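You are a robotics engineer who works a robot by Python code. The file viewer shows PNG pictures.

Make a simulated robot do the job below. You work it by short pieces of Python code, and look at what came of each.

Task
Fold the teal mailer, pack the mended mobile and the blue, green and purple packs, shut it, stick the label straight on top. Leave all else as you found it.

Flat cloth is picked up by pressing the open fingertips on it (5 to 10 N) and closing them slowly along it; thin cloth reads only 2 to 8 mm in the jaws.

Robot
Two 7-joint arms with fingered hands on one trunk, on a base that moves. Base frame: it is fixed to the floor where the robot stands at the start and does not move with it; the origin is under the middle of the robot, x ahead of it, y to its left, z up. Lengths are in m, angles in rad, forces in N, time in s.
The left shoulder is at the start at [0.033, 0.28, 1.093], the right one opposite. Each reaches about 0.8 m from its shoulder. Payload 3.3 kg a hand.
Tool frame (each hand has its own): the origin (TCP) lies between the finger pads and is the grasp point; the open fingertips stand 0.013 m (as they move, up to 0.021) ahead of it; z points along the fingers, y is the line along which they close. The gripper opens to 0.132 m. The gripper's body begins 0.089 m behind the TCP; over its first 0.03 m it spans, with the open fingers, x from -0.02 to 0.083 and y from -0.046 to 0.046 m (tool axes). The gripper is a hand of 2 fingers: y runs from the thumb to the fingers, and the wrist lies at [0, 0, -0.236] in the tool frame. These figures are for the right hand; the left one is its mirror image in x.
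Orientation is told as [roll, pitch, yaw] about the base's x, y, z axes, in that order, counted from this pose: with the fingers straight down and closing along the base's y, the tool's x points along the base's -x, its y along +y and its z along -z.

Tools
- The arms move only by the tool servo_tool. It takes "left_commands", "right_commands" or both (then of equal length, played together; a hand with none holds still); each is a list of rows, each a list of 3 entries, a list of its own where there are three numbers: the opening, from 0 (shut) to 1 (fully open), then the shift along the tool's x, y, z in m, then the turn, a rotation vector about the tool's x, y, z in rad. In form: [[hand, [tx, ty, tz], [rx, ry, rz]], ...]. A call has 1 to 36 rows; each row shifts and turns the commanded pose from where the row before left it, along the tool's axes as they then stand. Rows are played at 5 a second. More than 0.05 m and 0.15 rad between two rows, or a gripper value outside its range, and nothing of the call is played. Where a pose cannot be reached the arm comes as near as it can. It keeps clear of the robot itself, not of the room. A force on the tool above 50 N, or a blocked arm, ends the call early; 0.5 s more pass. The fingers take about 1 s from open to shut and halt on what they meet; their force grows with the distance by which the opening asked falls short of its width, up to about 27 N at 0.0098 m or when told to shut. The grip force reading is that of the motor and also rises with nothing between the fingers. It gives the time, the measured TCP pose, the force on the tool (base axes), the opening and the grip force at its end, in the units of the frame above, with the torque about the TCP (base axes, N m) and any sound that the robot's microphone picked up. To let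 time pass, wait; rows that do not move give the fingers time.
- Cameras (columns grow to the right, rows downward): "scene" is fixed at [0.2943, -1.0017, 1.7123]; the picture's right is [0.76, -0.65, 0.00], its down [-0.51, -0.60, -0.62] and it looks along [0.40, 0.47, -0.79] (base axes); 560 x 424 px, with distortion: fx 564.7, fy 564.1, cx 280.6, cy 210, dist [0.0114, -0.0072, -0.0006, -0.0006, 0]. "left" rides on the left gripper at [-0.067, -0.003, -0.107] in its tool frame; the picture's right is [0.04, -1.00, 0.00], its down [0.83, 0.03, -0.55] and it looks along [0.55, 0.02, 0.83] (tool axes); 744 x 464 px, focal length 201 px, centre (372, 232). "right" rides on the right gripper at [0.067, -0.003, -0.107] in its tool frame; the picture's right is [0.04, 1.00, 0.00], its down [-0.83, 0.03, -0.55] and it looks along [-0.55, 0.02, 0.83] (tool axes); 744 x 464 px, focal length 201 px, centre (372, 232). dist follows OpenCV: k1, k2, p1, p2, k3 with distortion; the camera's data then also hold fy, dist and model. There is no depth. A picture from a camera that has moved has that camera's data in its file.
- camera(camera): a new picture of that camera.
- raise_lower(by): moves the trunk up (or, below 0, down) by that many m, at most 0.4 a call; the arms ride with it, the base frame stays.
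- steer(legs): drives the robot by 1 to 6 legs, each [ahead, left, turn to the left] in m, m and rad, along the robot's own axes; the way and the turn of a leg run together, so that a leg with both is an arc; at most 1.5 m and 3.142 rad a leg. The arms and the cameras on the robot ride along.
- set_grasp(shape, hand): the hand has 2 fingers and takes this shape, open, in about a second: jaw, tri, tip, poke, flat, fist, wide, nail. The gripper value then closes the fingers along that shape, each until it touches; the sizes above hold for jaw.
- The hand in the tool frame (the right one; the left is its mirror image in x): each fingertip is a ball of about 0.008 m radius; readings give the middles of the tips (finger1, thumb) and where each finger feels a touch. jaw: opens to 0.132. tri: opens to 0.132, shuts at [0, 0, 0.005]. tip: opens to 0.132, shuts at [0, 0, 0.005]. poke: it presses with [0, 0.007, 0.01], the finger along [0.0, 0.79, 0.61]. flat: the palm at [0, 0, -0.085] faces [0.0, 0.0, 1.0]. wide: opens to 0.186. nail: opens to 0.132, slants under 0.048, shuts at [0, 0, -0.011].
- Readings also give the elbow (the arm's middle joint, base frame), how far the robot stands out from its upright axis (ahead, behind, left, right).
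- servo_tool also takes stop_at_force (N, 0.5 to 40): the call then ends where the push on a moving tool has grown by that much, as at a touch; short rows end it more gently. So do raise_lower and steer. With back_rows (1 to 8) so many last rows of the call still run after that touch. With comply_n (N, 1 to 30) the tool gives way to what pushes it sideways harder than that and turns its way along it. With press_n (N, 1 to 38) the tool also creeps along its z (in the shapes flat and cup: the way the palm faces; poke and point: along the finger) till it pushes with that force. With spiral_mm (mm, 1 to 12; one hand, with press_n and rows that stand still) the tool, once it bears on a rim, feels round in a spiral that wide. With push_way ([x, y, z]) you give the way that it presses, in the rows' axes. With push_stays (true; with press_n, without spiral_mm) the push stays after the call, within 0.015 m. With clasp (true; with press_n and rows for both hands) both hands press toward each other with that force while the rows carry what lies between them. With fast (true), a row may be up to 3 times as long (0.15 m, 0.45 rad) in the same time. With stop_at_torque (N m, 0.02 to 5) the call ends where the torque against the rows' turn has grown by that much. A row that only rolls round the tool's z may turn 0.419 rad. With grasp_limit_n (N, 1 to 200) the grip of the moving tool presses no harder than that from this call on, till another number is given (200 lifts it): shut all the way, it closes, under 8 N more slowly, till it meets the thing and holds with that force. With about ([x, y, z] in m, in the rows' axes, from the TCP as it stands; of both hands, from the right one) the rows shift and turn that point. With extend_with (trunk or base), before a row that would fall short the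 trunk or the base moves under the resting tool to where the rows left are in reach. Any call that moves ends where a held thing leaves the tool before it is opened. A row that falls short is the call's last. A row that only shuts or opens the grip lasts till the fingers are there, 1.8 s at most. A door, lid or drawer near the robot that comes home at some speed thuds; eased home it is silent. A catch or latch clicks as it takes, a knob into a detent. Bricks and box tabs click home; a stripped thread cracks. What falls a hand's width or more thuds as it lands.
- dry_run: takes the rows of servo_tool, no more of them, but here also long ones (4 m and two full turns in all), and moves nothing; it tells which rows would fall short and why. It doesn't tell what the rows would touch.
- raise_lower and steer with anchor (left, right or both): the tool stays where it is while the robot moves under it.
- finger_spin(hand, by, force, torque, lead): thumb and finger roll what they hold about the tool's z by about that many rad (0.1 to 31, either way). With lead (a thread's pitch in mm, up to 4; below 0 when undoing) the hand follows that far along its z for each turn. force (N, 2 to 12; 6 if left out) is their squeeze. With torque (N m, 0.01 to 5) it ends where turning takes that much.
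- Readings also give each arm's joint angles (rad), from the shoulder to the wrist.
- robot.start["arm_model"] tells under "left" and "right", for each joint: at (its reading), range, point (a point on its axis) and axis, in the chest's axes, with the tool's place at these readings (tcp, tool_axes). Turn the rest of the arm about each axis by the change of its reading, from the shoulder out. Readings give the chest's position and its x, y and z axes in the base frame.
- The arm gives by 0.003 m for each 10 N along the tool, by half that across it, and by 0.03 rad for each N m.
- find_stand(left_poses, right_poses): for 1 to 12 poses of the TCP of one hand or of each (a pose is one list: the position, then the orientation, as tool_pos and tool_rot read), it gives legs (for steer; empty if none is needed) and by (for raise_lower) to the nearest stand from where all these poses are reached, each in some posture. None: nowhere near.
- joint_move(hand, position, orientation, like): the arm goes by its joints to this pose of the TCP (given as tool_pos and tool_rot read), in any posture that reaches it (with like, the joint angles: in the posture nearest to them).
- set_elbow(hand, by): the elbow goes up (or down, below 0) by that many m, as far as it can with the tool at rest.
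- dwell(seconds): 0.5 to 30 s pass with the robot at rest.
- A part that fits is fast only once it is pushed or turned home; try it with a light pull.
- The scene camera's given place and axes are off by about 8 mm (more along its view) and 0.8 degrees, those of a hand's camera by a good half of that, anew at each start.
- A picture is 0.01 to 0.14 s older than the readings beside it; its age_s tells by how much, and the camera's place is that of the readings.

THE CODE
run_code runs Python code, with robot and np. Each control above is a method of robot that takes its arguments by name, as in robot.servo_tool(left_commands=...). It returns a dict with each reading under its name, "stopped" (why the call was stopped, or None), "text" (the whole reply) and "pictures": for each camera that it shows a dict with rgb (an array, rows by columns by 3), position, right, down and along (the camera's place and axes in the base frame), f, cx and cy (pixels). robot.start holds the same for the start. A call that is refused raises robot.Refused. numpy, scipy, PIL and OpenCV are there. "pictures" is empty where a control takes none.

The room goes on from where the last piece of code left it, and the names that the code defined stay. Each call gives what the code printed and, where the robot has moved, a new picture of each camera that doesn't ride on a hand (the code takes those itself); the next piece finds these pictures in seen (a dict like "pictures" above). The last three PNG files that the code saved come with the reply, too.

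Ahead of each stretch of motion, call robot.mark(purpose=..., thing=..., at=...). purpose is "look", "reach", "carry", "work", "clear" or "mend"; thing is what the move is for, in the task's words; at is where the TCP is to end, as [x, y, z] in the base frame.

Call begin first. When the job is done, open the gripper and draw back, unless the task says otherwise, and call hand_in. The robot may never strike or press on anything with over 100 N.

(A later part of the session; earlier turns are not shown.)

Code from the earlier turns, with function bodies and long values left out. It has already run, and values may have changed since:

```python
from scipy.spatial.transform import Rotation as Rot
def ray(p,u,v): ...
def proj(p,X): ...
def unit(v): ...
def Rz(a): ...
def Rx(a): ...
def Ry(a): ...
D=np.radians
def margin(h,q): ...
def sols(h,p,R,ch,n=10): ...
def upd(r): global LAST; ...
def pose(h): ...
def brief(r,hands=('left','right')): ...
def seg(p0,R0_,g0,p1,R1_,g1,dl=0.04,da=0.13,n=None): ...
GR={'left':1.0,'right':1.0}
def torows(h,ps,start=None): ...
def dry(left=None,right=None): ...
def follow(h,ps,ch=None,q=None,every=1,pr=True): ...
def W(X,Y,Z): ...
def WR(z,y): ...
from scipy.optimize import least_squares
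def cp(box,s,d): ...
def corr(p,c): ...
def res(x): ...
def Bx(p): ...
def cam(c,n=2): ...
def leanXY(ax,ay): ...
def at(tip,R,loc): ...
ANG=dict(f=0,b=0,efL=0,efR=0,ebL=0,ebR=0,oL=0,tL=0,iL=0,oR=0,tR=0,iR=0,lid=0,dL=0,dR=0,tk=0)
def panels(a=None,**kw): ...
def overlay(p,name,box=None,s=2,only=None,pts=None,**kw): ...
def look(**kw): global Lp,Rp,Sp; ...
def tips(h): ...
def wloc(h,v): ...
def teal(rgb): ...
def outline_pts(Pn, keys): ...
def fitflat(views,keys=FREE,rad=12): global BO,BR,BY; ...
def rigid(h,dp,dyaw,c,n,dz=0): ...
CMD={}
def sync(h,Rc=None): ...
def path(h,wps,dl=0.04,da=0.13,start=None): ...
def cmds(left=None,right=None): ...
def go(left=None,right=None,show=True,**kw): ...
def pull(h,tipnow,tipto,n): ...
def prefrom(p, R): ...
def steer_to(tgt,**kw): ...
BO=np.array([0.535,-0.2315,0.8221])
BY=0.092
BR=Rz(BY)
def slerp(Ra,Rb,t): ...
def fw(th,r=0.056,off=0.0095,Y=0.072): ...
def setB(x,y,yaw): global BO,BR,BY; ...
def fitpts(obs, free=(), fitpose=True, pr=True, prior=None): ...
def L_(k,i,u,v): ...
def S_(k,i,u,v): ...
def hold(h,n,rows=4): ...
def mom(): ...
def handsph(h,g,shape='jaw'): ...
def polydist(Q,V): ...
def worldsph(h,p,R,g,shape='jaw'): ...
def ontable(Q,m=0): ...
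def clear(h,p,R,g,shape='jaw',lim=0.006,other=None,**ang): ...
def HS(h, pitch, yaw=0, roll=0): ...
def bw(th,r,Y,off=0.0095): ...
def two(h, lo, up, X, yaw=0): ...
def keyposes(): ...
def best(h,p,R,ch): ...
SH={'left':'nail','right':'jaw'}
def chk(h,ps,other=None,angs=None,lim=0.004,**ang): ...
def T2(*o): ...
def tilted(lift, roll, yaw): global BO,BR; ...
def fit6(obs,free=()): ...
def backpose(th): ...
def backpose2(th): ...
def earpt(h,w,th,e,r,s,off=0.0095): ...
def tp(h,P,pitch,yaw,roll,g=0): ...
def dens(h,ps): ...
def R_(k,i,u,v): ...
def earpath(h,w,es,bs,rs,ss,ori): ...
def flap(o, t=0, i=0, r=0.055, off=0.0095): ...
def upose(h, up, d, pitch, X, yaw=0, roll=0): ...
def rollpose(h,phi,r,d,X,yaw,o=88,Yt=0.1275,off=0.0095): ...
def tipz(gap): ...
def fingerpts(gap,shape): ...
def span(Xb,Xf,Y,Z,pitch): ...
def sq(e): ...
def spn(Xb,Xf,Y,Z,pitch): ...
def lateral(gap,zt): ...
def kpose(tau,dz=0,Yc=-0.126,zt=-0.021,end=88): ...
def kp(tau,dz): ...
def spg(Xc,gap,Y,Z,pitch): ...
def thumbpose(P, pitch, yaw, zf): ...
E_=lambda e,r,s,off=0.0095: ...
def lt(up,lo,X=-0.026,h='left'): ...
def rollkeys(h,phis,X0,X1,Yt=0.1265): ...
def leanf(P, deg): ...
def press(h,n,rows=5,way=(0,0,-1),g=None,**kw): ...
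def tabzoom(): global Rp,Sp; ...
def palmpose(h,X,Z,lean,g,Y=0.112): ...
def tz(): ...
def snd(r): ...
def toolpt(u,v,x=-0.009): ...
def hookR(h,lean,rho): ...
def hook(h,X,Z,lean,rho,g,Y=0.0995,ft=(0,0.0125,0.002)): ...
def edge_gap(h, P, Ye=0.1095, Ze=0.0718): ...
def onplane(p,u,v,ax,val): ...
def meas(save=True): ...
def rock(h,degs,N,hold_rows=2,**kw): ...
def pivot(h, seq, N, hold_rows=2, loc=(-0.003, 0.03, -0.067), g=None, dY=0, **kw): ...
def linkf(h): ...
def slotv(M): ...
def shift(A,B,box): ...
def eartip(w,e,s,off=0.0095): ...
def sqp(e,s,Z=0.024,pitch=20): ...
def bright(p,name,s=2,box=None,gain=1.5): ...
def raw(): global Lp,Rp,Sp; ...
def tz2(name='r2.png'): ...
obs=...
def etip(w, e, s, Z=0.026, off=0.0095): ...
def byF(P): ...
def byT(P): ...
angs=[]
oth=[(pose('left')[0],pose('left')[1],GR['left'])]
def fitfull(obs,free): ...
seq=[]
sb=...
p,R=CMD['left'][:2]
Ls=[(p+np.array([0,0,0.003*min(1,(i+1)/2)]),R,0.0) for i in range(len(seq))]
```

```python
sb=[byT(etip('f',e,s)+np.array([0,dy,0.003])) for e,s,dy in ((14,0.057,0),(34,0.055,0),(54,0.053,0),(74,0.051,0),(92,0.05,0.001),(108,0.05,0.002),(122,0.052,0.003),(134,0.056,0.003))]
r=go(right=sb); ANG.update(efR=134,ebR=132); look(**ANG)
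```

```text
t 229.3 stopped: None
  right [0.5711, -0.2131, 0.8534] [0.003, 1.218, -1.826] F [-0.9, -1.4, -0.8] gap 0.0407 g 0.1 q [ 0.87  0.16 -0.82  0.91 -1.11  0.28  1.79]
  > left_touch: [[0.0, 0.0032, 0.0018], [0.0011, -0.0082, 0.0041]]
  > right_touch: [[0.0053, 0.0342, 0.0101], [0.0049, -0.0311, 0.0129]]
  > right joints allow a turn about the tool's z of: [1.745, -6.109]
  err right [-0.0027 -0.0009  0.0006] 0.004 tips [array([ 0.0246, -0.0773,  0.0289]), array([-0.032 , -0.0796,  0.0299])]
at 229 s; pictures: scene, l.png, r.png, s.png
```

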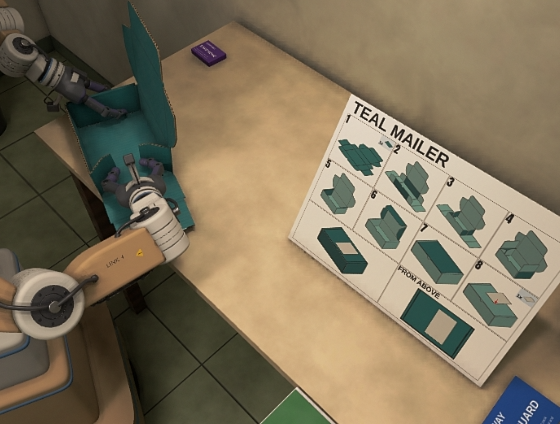

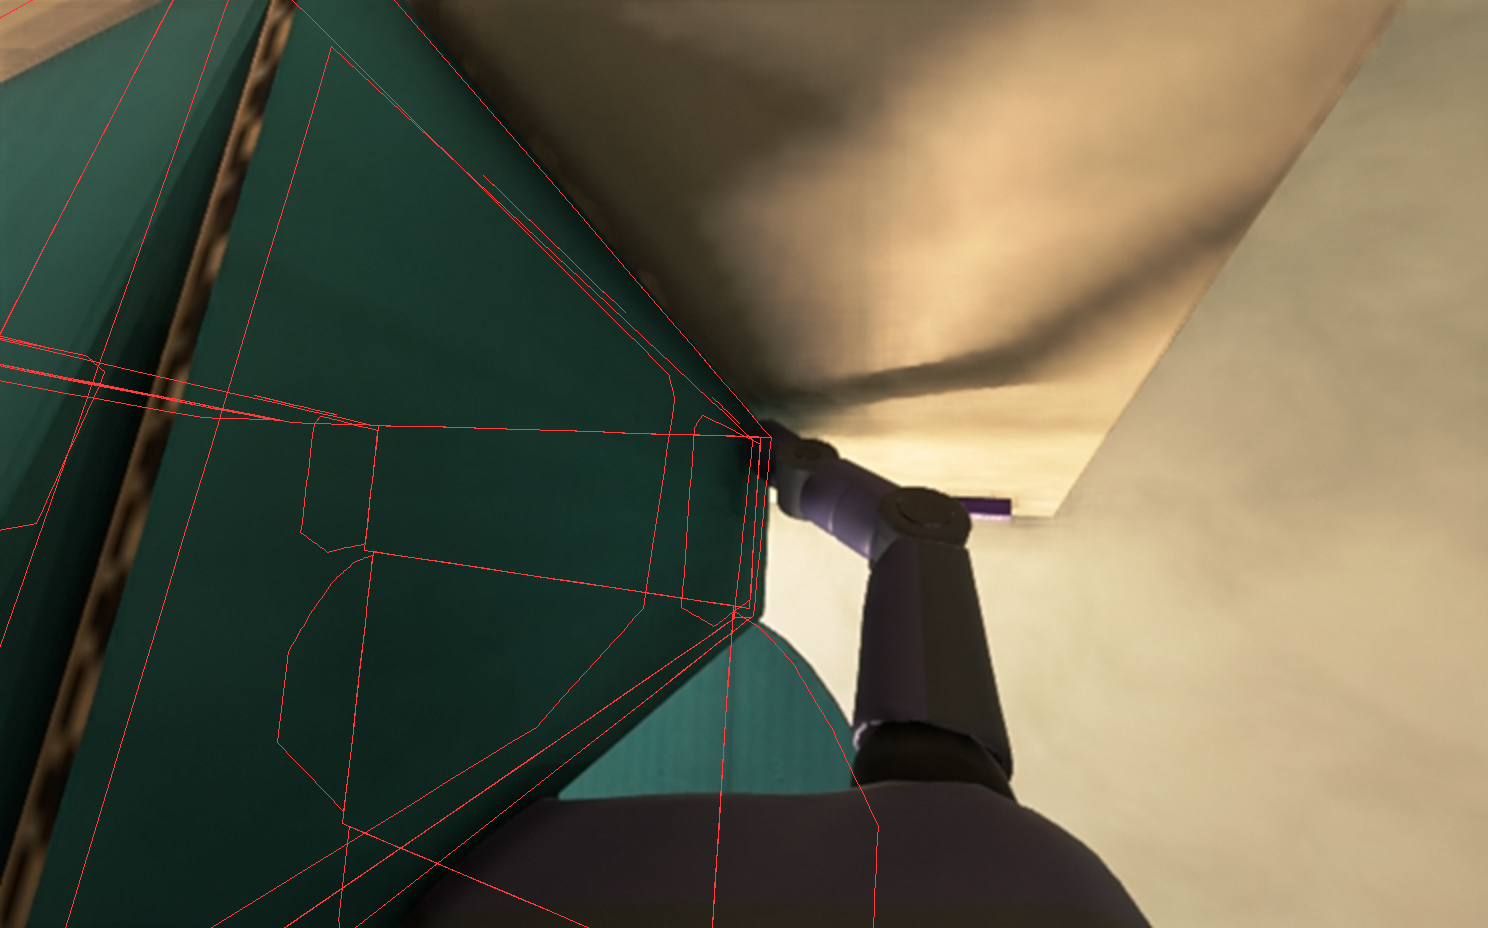

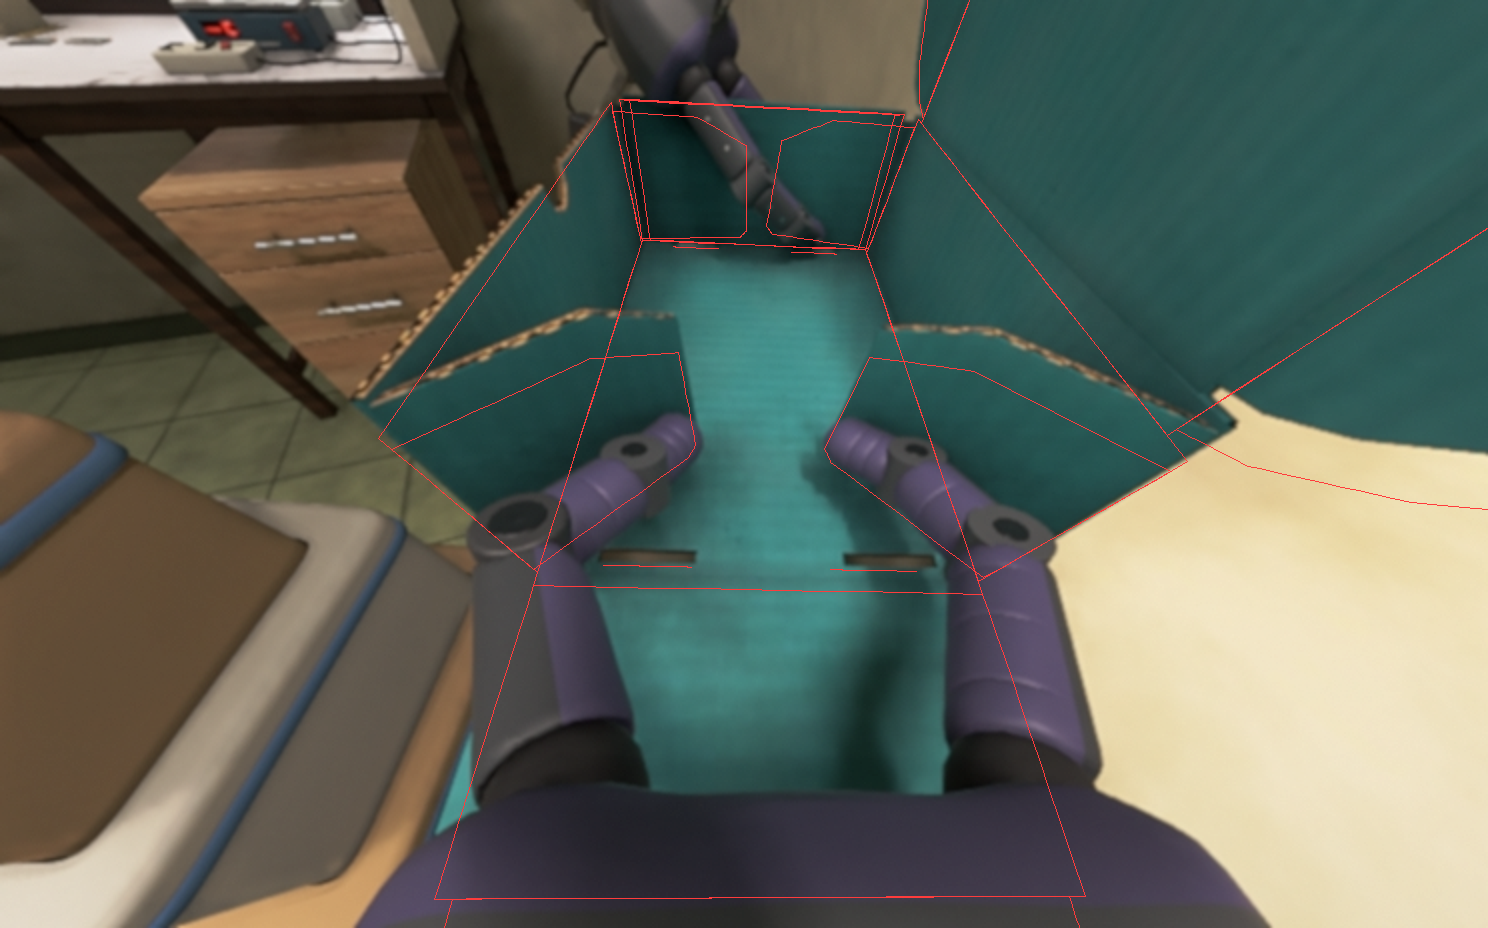

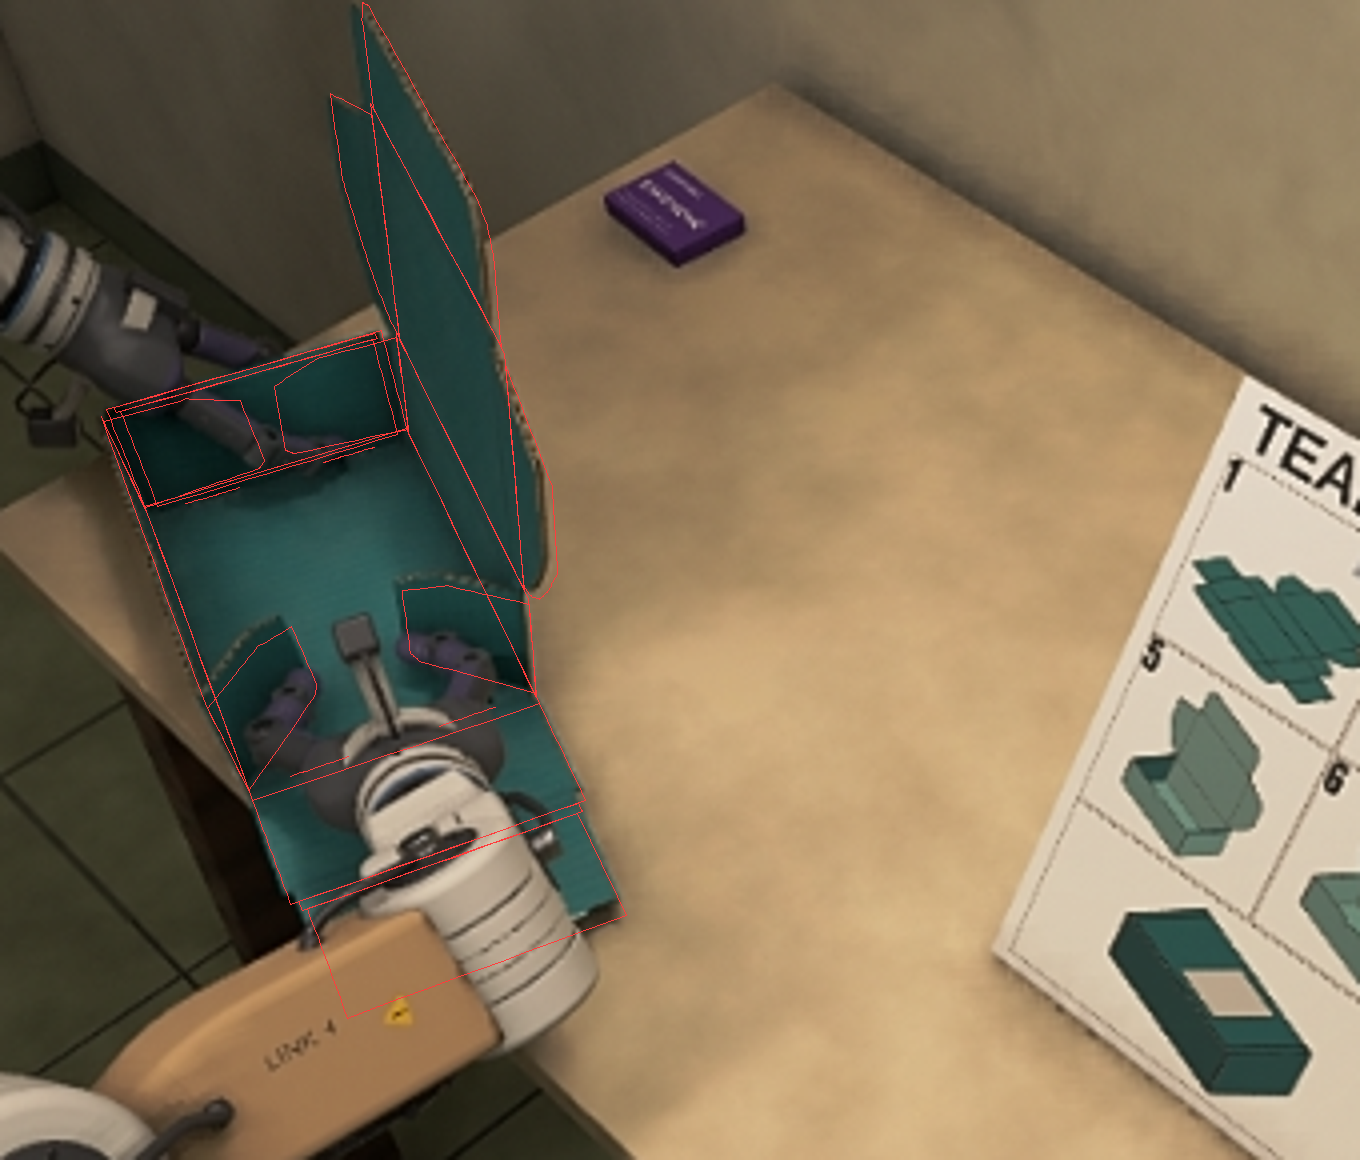

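```python
def wid(P): return P[0],P[1],float(P[2]*0.132/0.186)
WA=[(0.026,0.11,0.03,90,20,0),(0.024,0.145,0.035,86,20,1),(0.015,0.18,0.044,78.5,19,3),(0.0,0.212,0.052,70.5,18,5),(-0.018,0.24,0.054,62.5,17,7),(-0.033,0.262,0.05,54.5,16,9),
    (-0.044,0.279,0.04,46.5,15,10),(-0.049,0.288,0.026,38.5,14,11),(-0.05,0.29,0.01,30.5,13,12),(-0.05,0.288,-0.006,22.5,12,12),(-0.049,0.279,-0.019,14.5,12,12),(-0.048,0.264,-0.026,6.5,12,12),(-0.047,0.248,-0.026,0,12,12)]
SA=[wid(upose('right',(Y,Z),0.0565,pt,X,yw,rl)) for X,Y,Z,rl,pt,yw in WA]
ANG.update(efR=68,ebR=68)
oth=[(pose('left')[0],pose('left')[1],GR['left'])]
chk('right',SA,other=oth,angs=[ANG]*len(SA),lim=0.008)
SB=[];AB=[]
for th in (2,8,15,23,32,42,52,62,71,79,85,89):
    I=lambda v: float(np.interp(th,[2,25,50,70,89],v))
    up=flap(th,0,0,I([0.052,0.053,0.054,0.054,0.054]),I([0.017,0.0115,0.0095,0.0095,0.0095]))
    SB.append(wid(upose('right',up,I([0.0565,0.0565,0.06,0.067,0.074]),I([12,10,8,4,1]),I([-0.047,-0.047,-0.04,-0.03,-0.022]),I([12,12,10,8,6])))); AB.append(dict(ANG,oR=th,efR=max(68,min(90,th+8)),ebR=max(68,min(90,th+8))))
print('lift'); chk('right',SB,other=oth,angs=AB,lim=0.006)
r=dry(right=SA+SB)
print([ (Y,round(float(Bx(np.array([0.48-0.0785*W(0,Y,0)[1],W(0,Y,0)[1],0]))[0]),3)) for Y in (-0.12,-0.18,-0.25,-0.3)])
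```

```text
right 0 efR:Tdist-9 ebR:Fdist-8
   right 1 efR:Ttip5 ebR:Ftip1
   right 12 iR:Fmid-0
lift
   right 0 iR:Fmid-5
   right 1 iR:Fdist-4
   right 2 iR:Fdist-3
   right 3 iR:Fdist-2
   right 4 iR:Fdist1
   right 5 iR:Ftip1
   right 6 iR:Ftip0
   right 7 iR:Ftip1
   right 8 iR:Ftip1
   right 9 iR:Ftip0
   right 10 iR:Ftip1
   right 11 oR:Ttip3 iR:Ftip0
DRY 25 every row is in reach
right fingertips at the last pose, as now bent (base frame): [[0.543, -0.251, 0.944], [0.542, -0.254, 0.888]]
[(-0.12, -0.064), (-0.18, -0.045), (-0.25, -0.022), (-0.3, -0.006)]
at 229 s; pictures: scene
```

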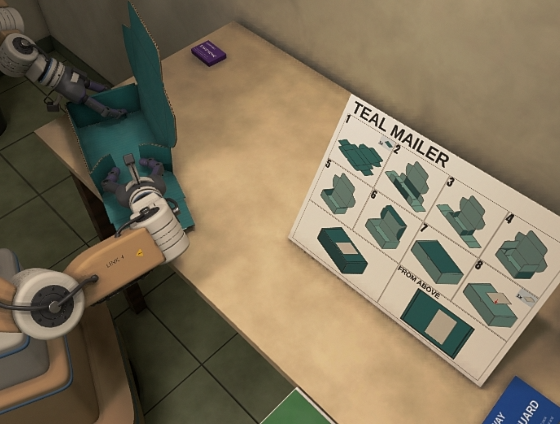

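```python
p,R=CMD['left'][:2]; piv=W(0.035,0.1175,-0.002); Ls=[]
for i in range(len(SA)):
    t=min(1,(i+1)/5); Q=Rot.from_rotvec(BR[:,0]*D(2.8*t)).as_matrix(); Ls.append((piv+Q@(p-piv)+np.array([0,0,-0.001*t]),Q@R,0.0))
robot.mark(purpose='reach',thing='teal mailer, right side flap',at=[float(v) for v in SA[-1][0]])
r=go(left=Ls[:-1],right=SA[:-1]); snd(r); look(**ANG)
```

```text
t 232.9 stopped: None
  left [0.6564, -0.036, 0.8357] [0.119, 0.817, 2.739] F [-0.5, 1.0, 19.3] gap 0.0112 g 27.0 q [ 1.37  0.96 -2.05  2.11 -0.12 -0.87  0.32]
  right [0.4752, -0.3861, 0.773] [1.36, 0.114, -0.488] F [0.3, 0.3, 0.1] gap 0.0391 g 0.1 q [ 0.59  0.64 -1.03  1.03 -0.75  0.82  0.32]
  > left_touch: [[0.0001, 0.0036, 0.0011], [0.0013, -0.0068, 0.0047]]
  > left joints allow a turn about the tool's z of: [3.316, -2.967]
  > right joints allow a turn about the tool's z of: [3.316, -5.061]
  err left [-0.0007  0.0001  0.0046] 0.016 tips [array([0.0335, 0.1022, 0.0121]), array([0.0386, 0.1207, 0.0104])]
  err right [ 0.0004 -0.0013  0.0033] 0.004 tips [array([-0.0467, -0.2638, -0.0228]), array([-0.0562, -0.2754, -0.0781])]
['left_torque: [0.44, 1.18, 0.25]', 'right_torque: [0.0, -0.02, -0.03]']
at 233 s; pictures: scene, l.png, r.png, s.png
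```

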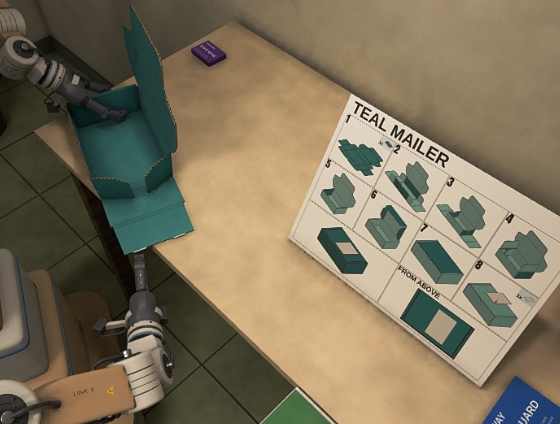

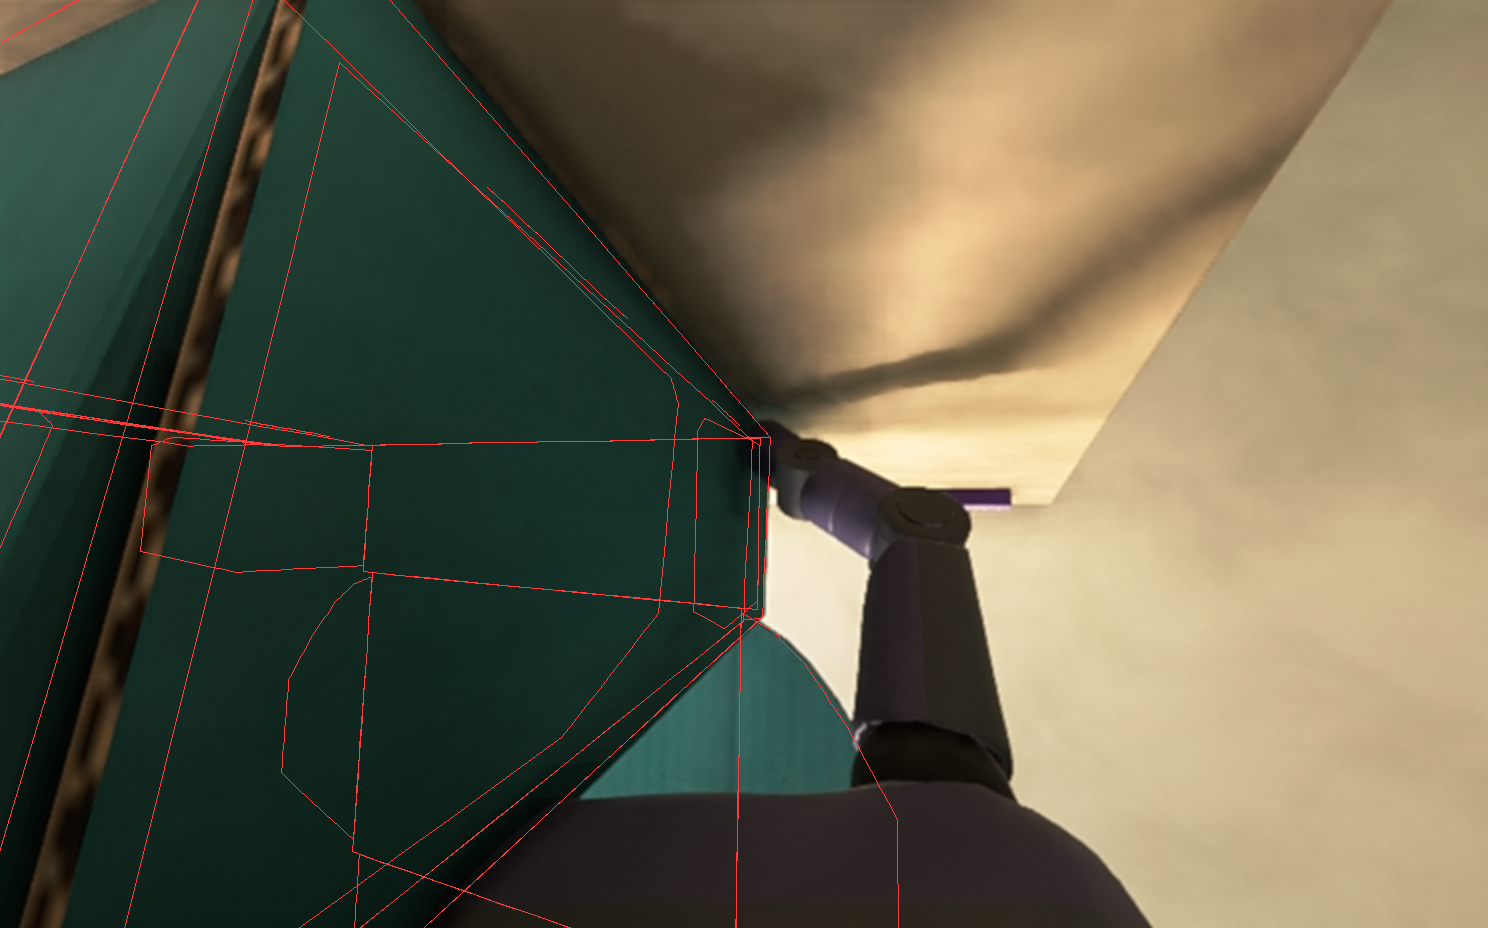

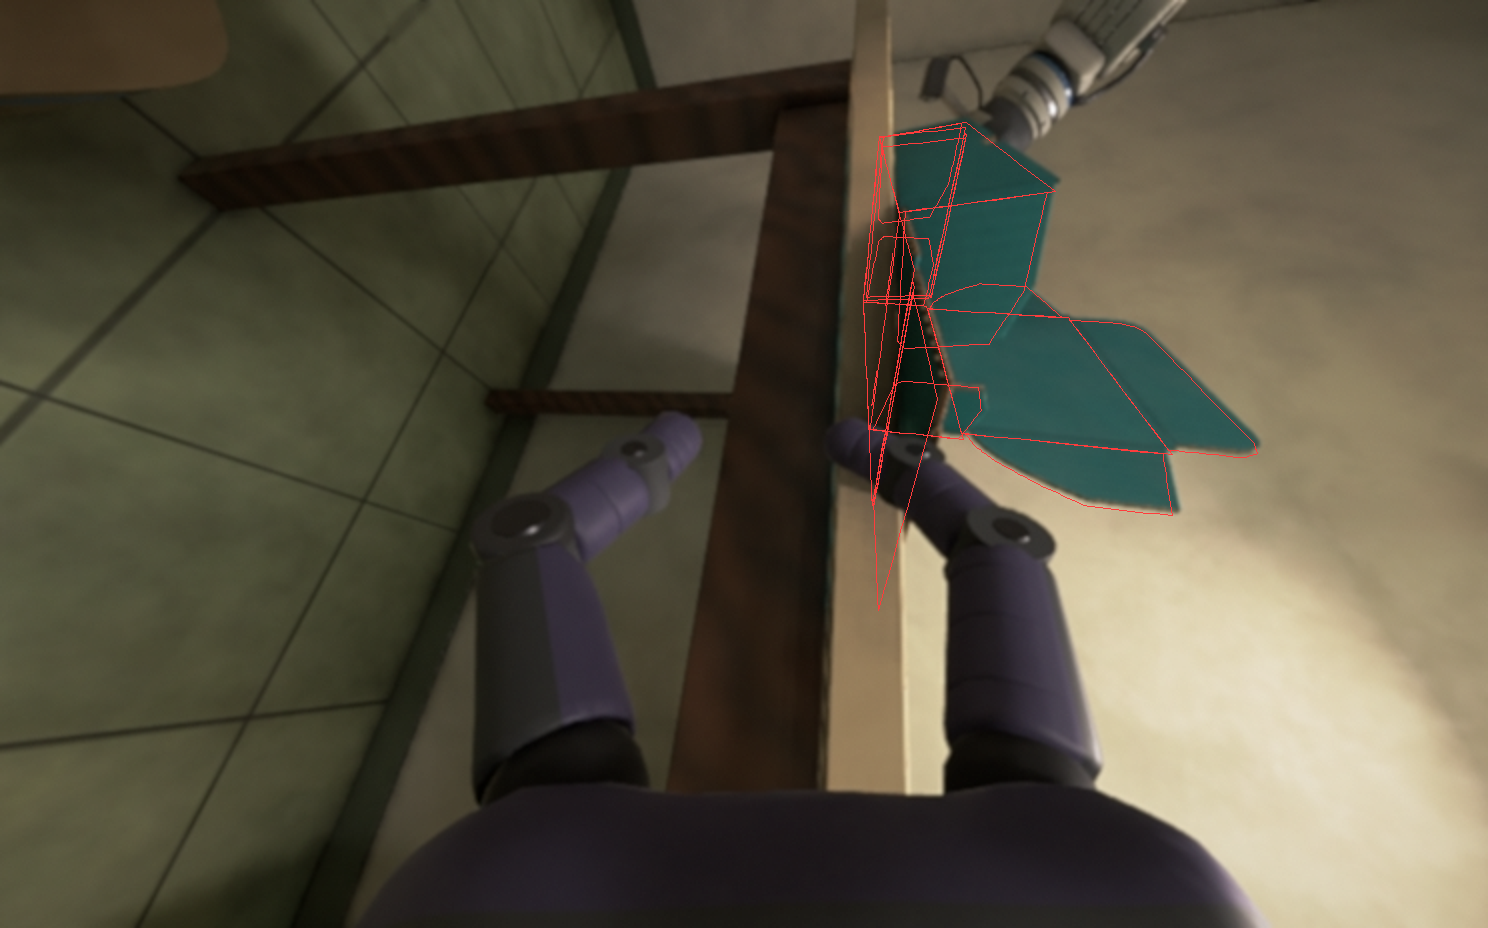

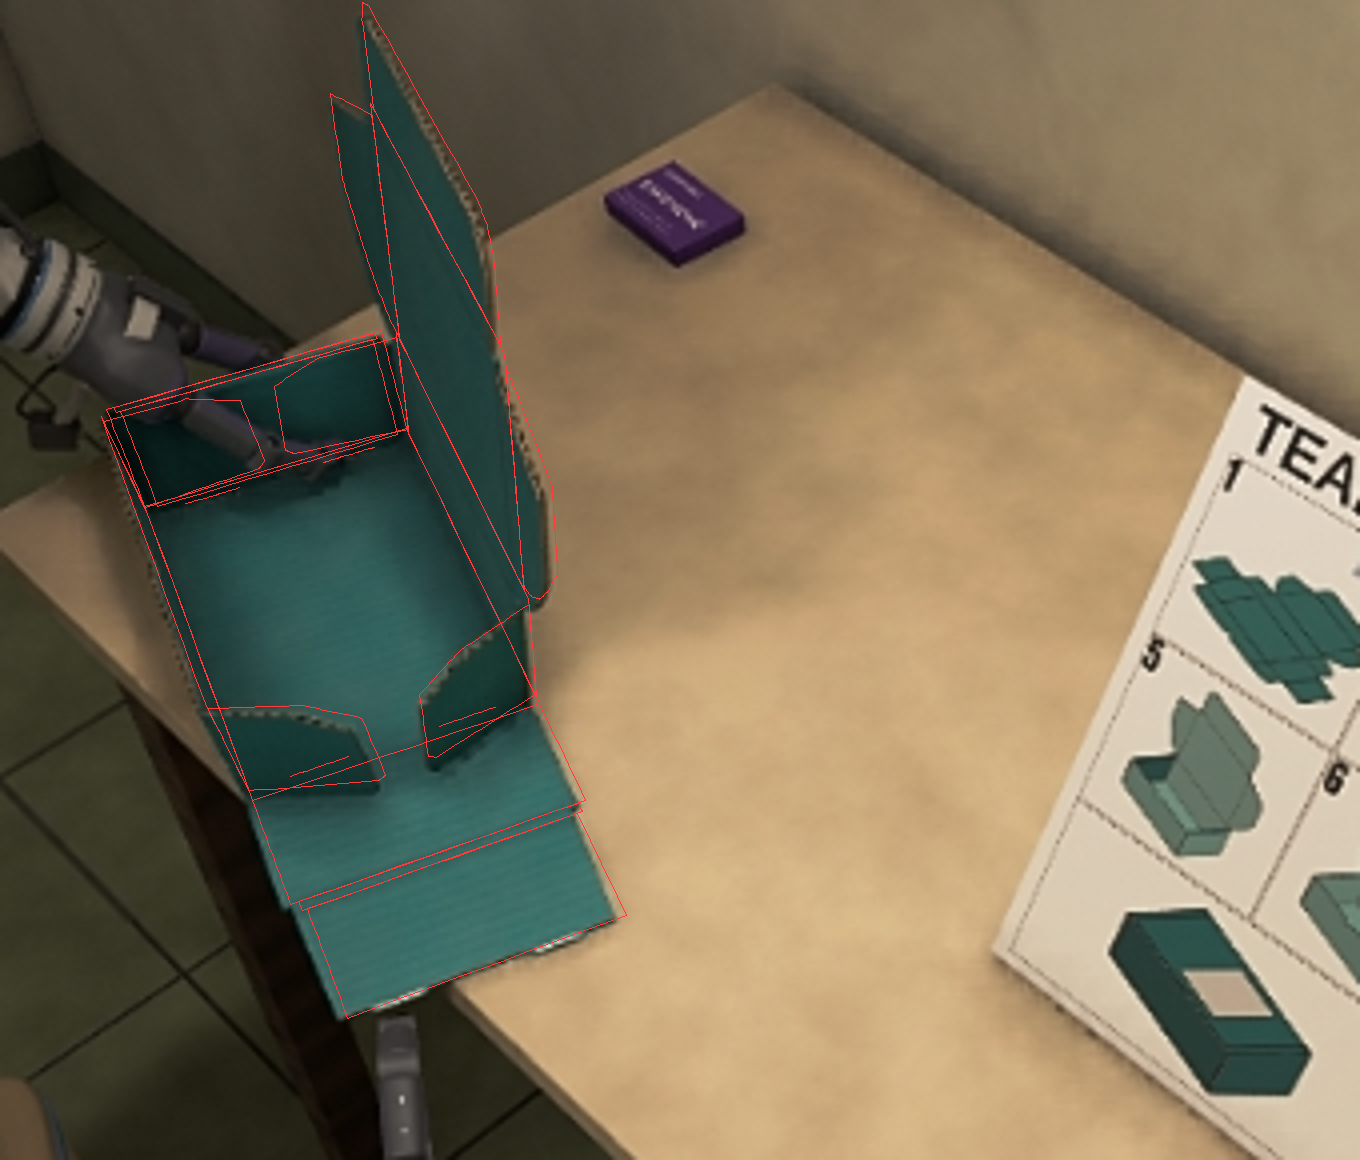

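```python
ANG.update(efR=65,ebR=66)
print('now',Bx(pose('left')[0]),(pose('left')[1][:,2]@BR).round(3),(pose('left')[1][:,1]@BR).round(3))
def lp(X,Y,Z,lean,rho,g): return at(W(X,Y,Z),hookR('left',lean,rho),[0,0,0.005]),hookR('left',lean,rho),g
p,R=CMD['left'][:2]
SL=[(pose('left')[0]+np.array([0,0,0.001]),R,0.2),lp(0.034,0.111,0.03,42,8,0.22),lp(0.028,0.111,0.058,34,8,0.22),lp(0.02,0.108,0.086,27,8,0.21),lp(0.012,0.085,0.097,20,7,0.19),lp(0.006,0.055,0.088,14,6,0.17),lp(0.002,0.038,0.06,11,5,0.15),lp(0.002,0.036,0.032,10,4,0.15),lp(0.002,0.036,0.014,10,3,0.15)]
chk('left',SL,angs=[ANG]*len(SL),lim=0.005)
r=dry(left=SL)
RK,RA=rollkeys('right',[60,72,85,100,115,130,145,160,170,180],-0.022,-0.01)
SH['right']='jaw'; chk('right',RK,other=[SL[-1]],angs=[dict(ANG,efR=90,ebR=90,**a) for a in RA],lim=0.004); SH['right']='wide'
for a in RA: print(clear('left',*SL[-1],'jaw',0.012,None,**dict(ANG,**a)),end=' | ')
```

```text
now [0.0335 0.1097 0.0136] [ 0.699 -0.222 -0.68 ] [-0.229 -0.97   0.081]
   left 0 base:Ftip4 efL:palm1 oL:palm-3 tL:palm-5 iL:palm-5 table:Ttip3
   left 1 f:cam-2 efL:cam-1 oL:cam-1 tL:cam3
   left 8 base:Ttip4
DRY 9 every row is in reach
left fingertips at the last pose, as now bent (base frame): [[0.604, -0.106, 0.836], [0.609, -0.088, 0.836]]
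   right 0 oR:Ttip1 iR:Ftip1
   right 1 oR:Ttip0 iR:Ftip2
   right 2 oR:Ttip1 iR:Ftip1
   right 3 oR:Ttip1 iR:Ftip2
   right 4 oR:Ttip1 iR:Ftip1
   right 5 oR:Ttip1 iR:Ftip1
   right 6 oR:Ttip1 iR:Ftip2
   right 7 oR:Ttip1 iR:Ftip1
   right 8 oR:Ttip1 iR:Ftip1
   right 9 efR:Ftip3 oR:Ttip1 iR:Ftip2
base:Ttip4 iL:Tmid11 table:Ttip7 | base:Ttip4 iL:Tmid11 table:Ttip7 | base:Ttip4 iL:Tmid11 table:Ttip7 | base:Ttip4 iL:Tmid11 table:Ttip7 | base:Ttip4 iL:Tmid11 table:Ttip7 | base:Ttip4 iL:Tmid11 table:Ttip7 | base:Ttip4 iL:Tmid11 table:Ttip7 | base:Ttip4 iL:Tmid11 table:Ttip7 | base:Ttip4 iL:Tmid11 table:Ttip7 | base:Ttip4 iL:Tmid11 table:Ttip7 |
at 233 s; pictures: scene
```

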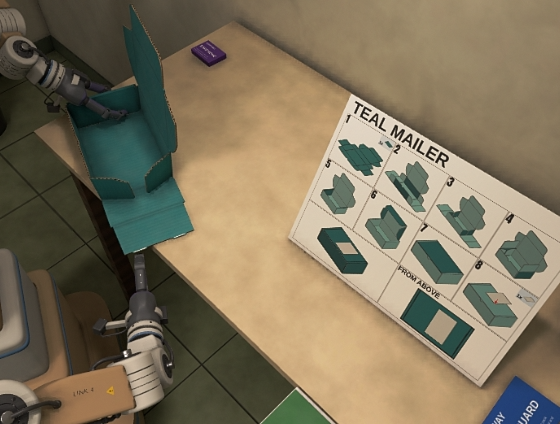

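```python
def blend(R0,R1,t): return Rot.from_rotvec(Rot.from_matrix(R1@R0.T).as_rotvec()*t).as_matrix()@R0
R0=CMD['left'][1]; R1=hookR('left',10,3)
WPs=[(0.031,0.111,0.028,0.04,0.22),(0.024,0.111,0.056,0.18,0.22),(0.018,0.109,0.086,0.36,0.21),(0.012,0.085,0.098,0.54,0.19),(0.006,0.055,0.088,0.72,0.17),(0.002,0.038,0.06,0.88,0.15),(0.002,0.036,0.032,1,0.15),(0.002,0.036,0.013,1,0.15)]
SL=[(pose('left')[0]+np.array([0,0,0.001]),R0,0.2)]+[(at(W(X,Y,Z),blend(R0,R1,t),[0,0,0.005]),blend(R0,R1,t),g) for X,Y,Z,t,g in WPs]
chk('left',SL[1:],angs=[ANG]*len(SL),lim=0.005)
robot.mark(purpose='reach',thing='teal mailer, floor (hold it down)',at=[float(v) for v in SL[-1][0]])
r=go(left=SL[:1]+SL[:1]); print(r['left_fingertips'])
```

```text
left 7 base:Ttip3
t 233.8 stopped: None
  left [0.6558, -0.0378, 0.8373] [0.116, 0.834, 2.73] F [1.8, -1.4, 4.7] gap 0.0287 g 0.0 q [ 1.36  0.96 -2.06  2.12 -0.07 -0.88  0.26]
  > left joints allow a turn about the tool's z of: [3.316, -2.967]
  err left [-0.0006 -0.0018  0.0006] 0.03 tips [array([0.0316, 0.0891, 0.014 ]), array([0.0412, 0.1295, 0.0117])]
[[-0.0001, 0.0185, 0.0039], [0.0004, -0.0231, 0.003]]
at 234 s; pictures: scene
```

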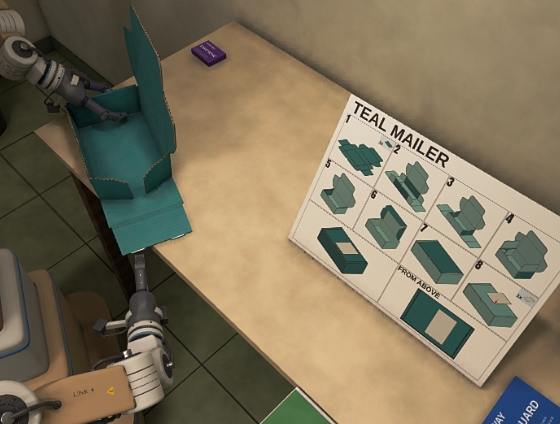

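```python
r=go(left=SL[1:]); r=hold('left',16,rows=4); look(**ANG)
```

```text
t 235.9 stopped: None
  left [0.604, -0.1002, 0.8389] [0.038, 0.214, 2.874] F [-0.1, 0.1, 1.9] gap 0.0188 g 0.0 q [ 1.69  0.36 -1.96  1.76 -1.14 -0.19  1.42]
  > left_touch: [-, [-0.0052, -0.0202, 0.0144]]
  > left joints allow a turn about the tool's z of: [4.538, -1.571]
  err left [-0.0024 -0.0014 -0.0011] 0.043 tips [array([0.0002, 0.0157, 0.0126]), array([0.0011, 0.052 , 0.0113])]
t 236.9 stopped: None
  left [0.6043, -0.0996, 0.837] [0.032, 0.218, 2.875] F [-1.2, 2.9, 17.1] gap 0.0214 g 0.1 q [ 1.69  0.35 -1.96  1.75 -1.14 -0.19  1.42]
  > left_mean force: [-1.03, 2.19, 12.14]
  > left_touch: [[-0.0048, 0.0165, 0.0136], [-0.005, -0.02, 0.0132]]
  > right_mean force: [0.1, 0.05, -0.09]
  > left joints allow a turn about the tool's z of: [4.538, -1.745]
[array([0.0004, 0.0164, 0.0106]), array([0.0008, 0.0527, 0.0106])]
at 237 s; pictures: scene, l.png, r.png, s.png
```

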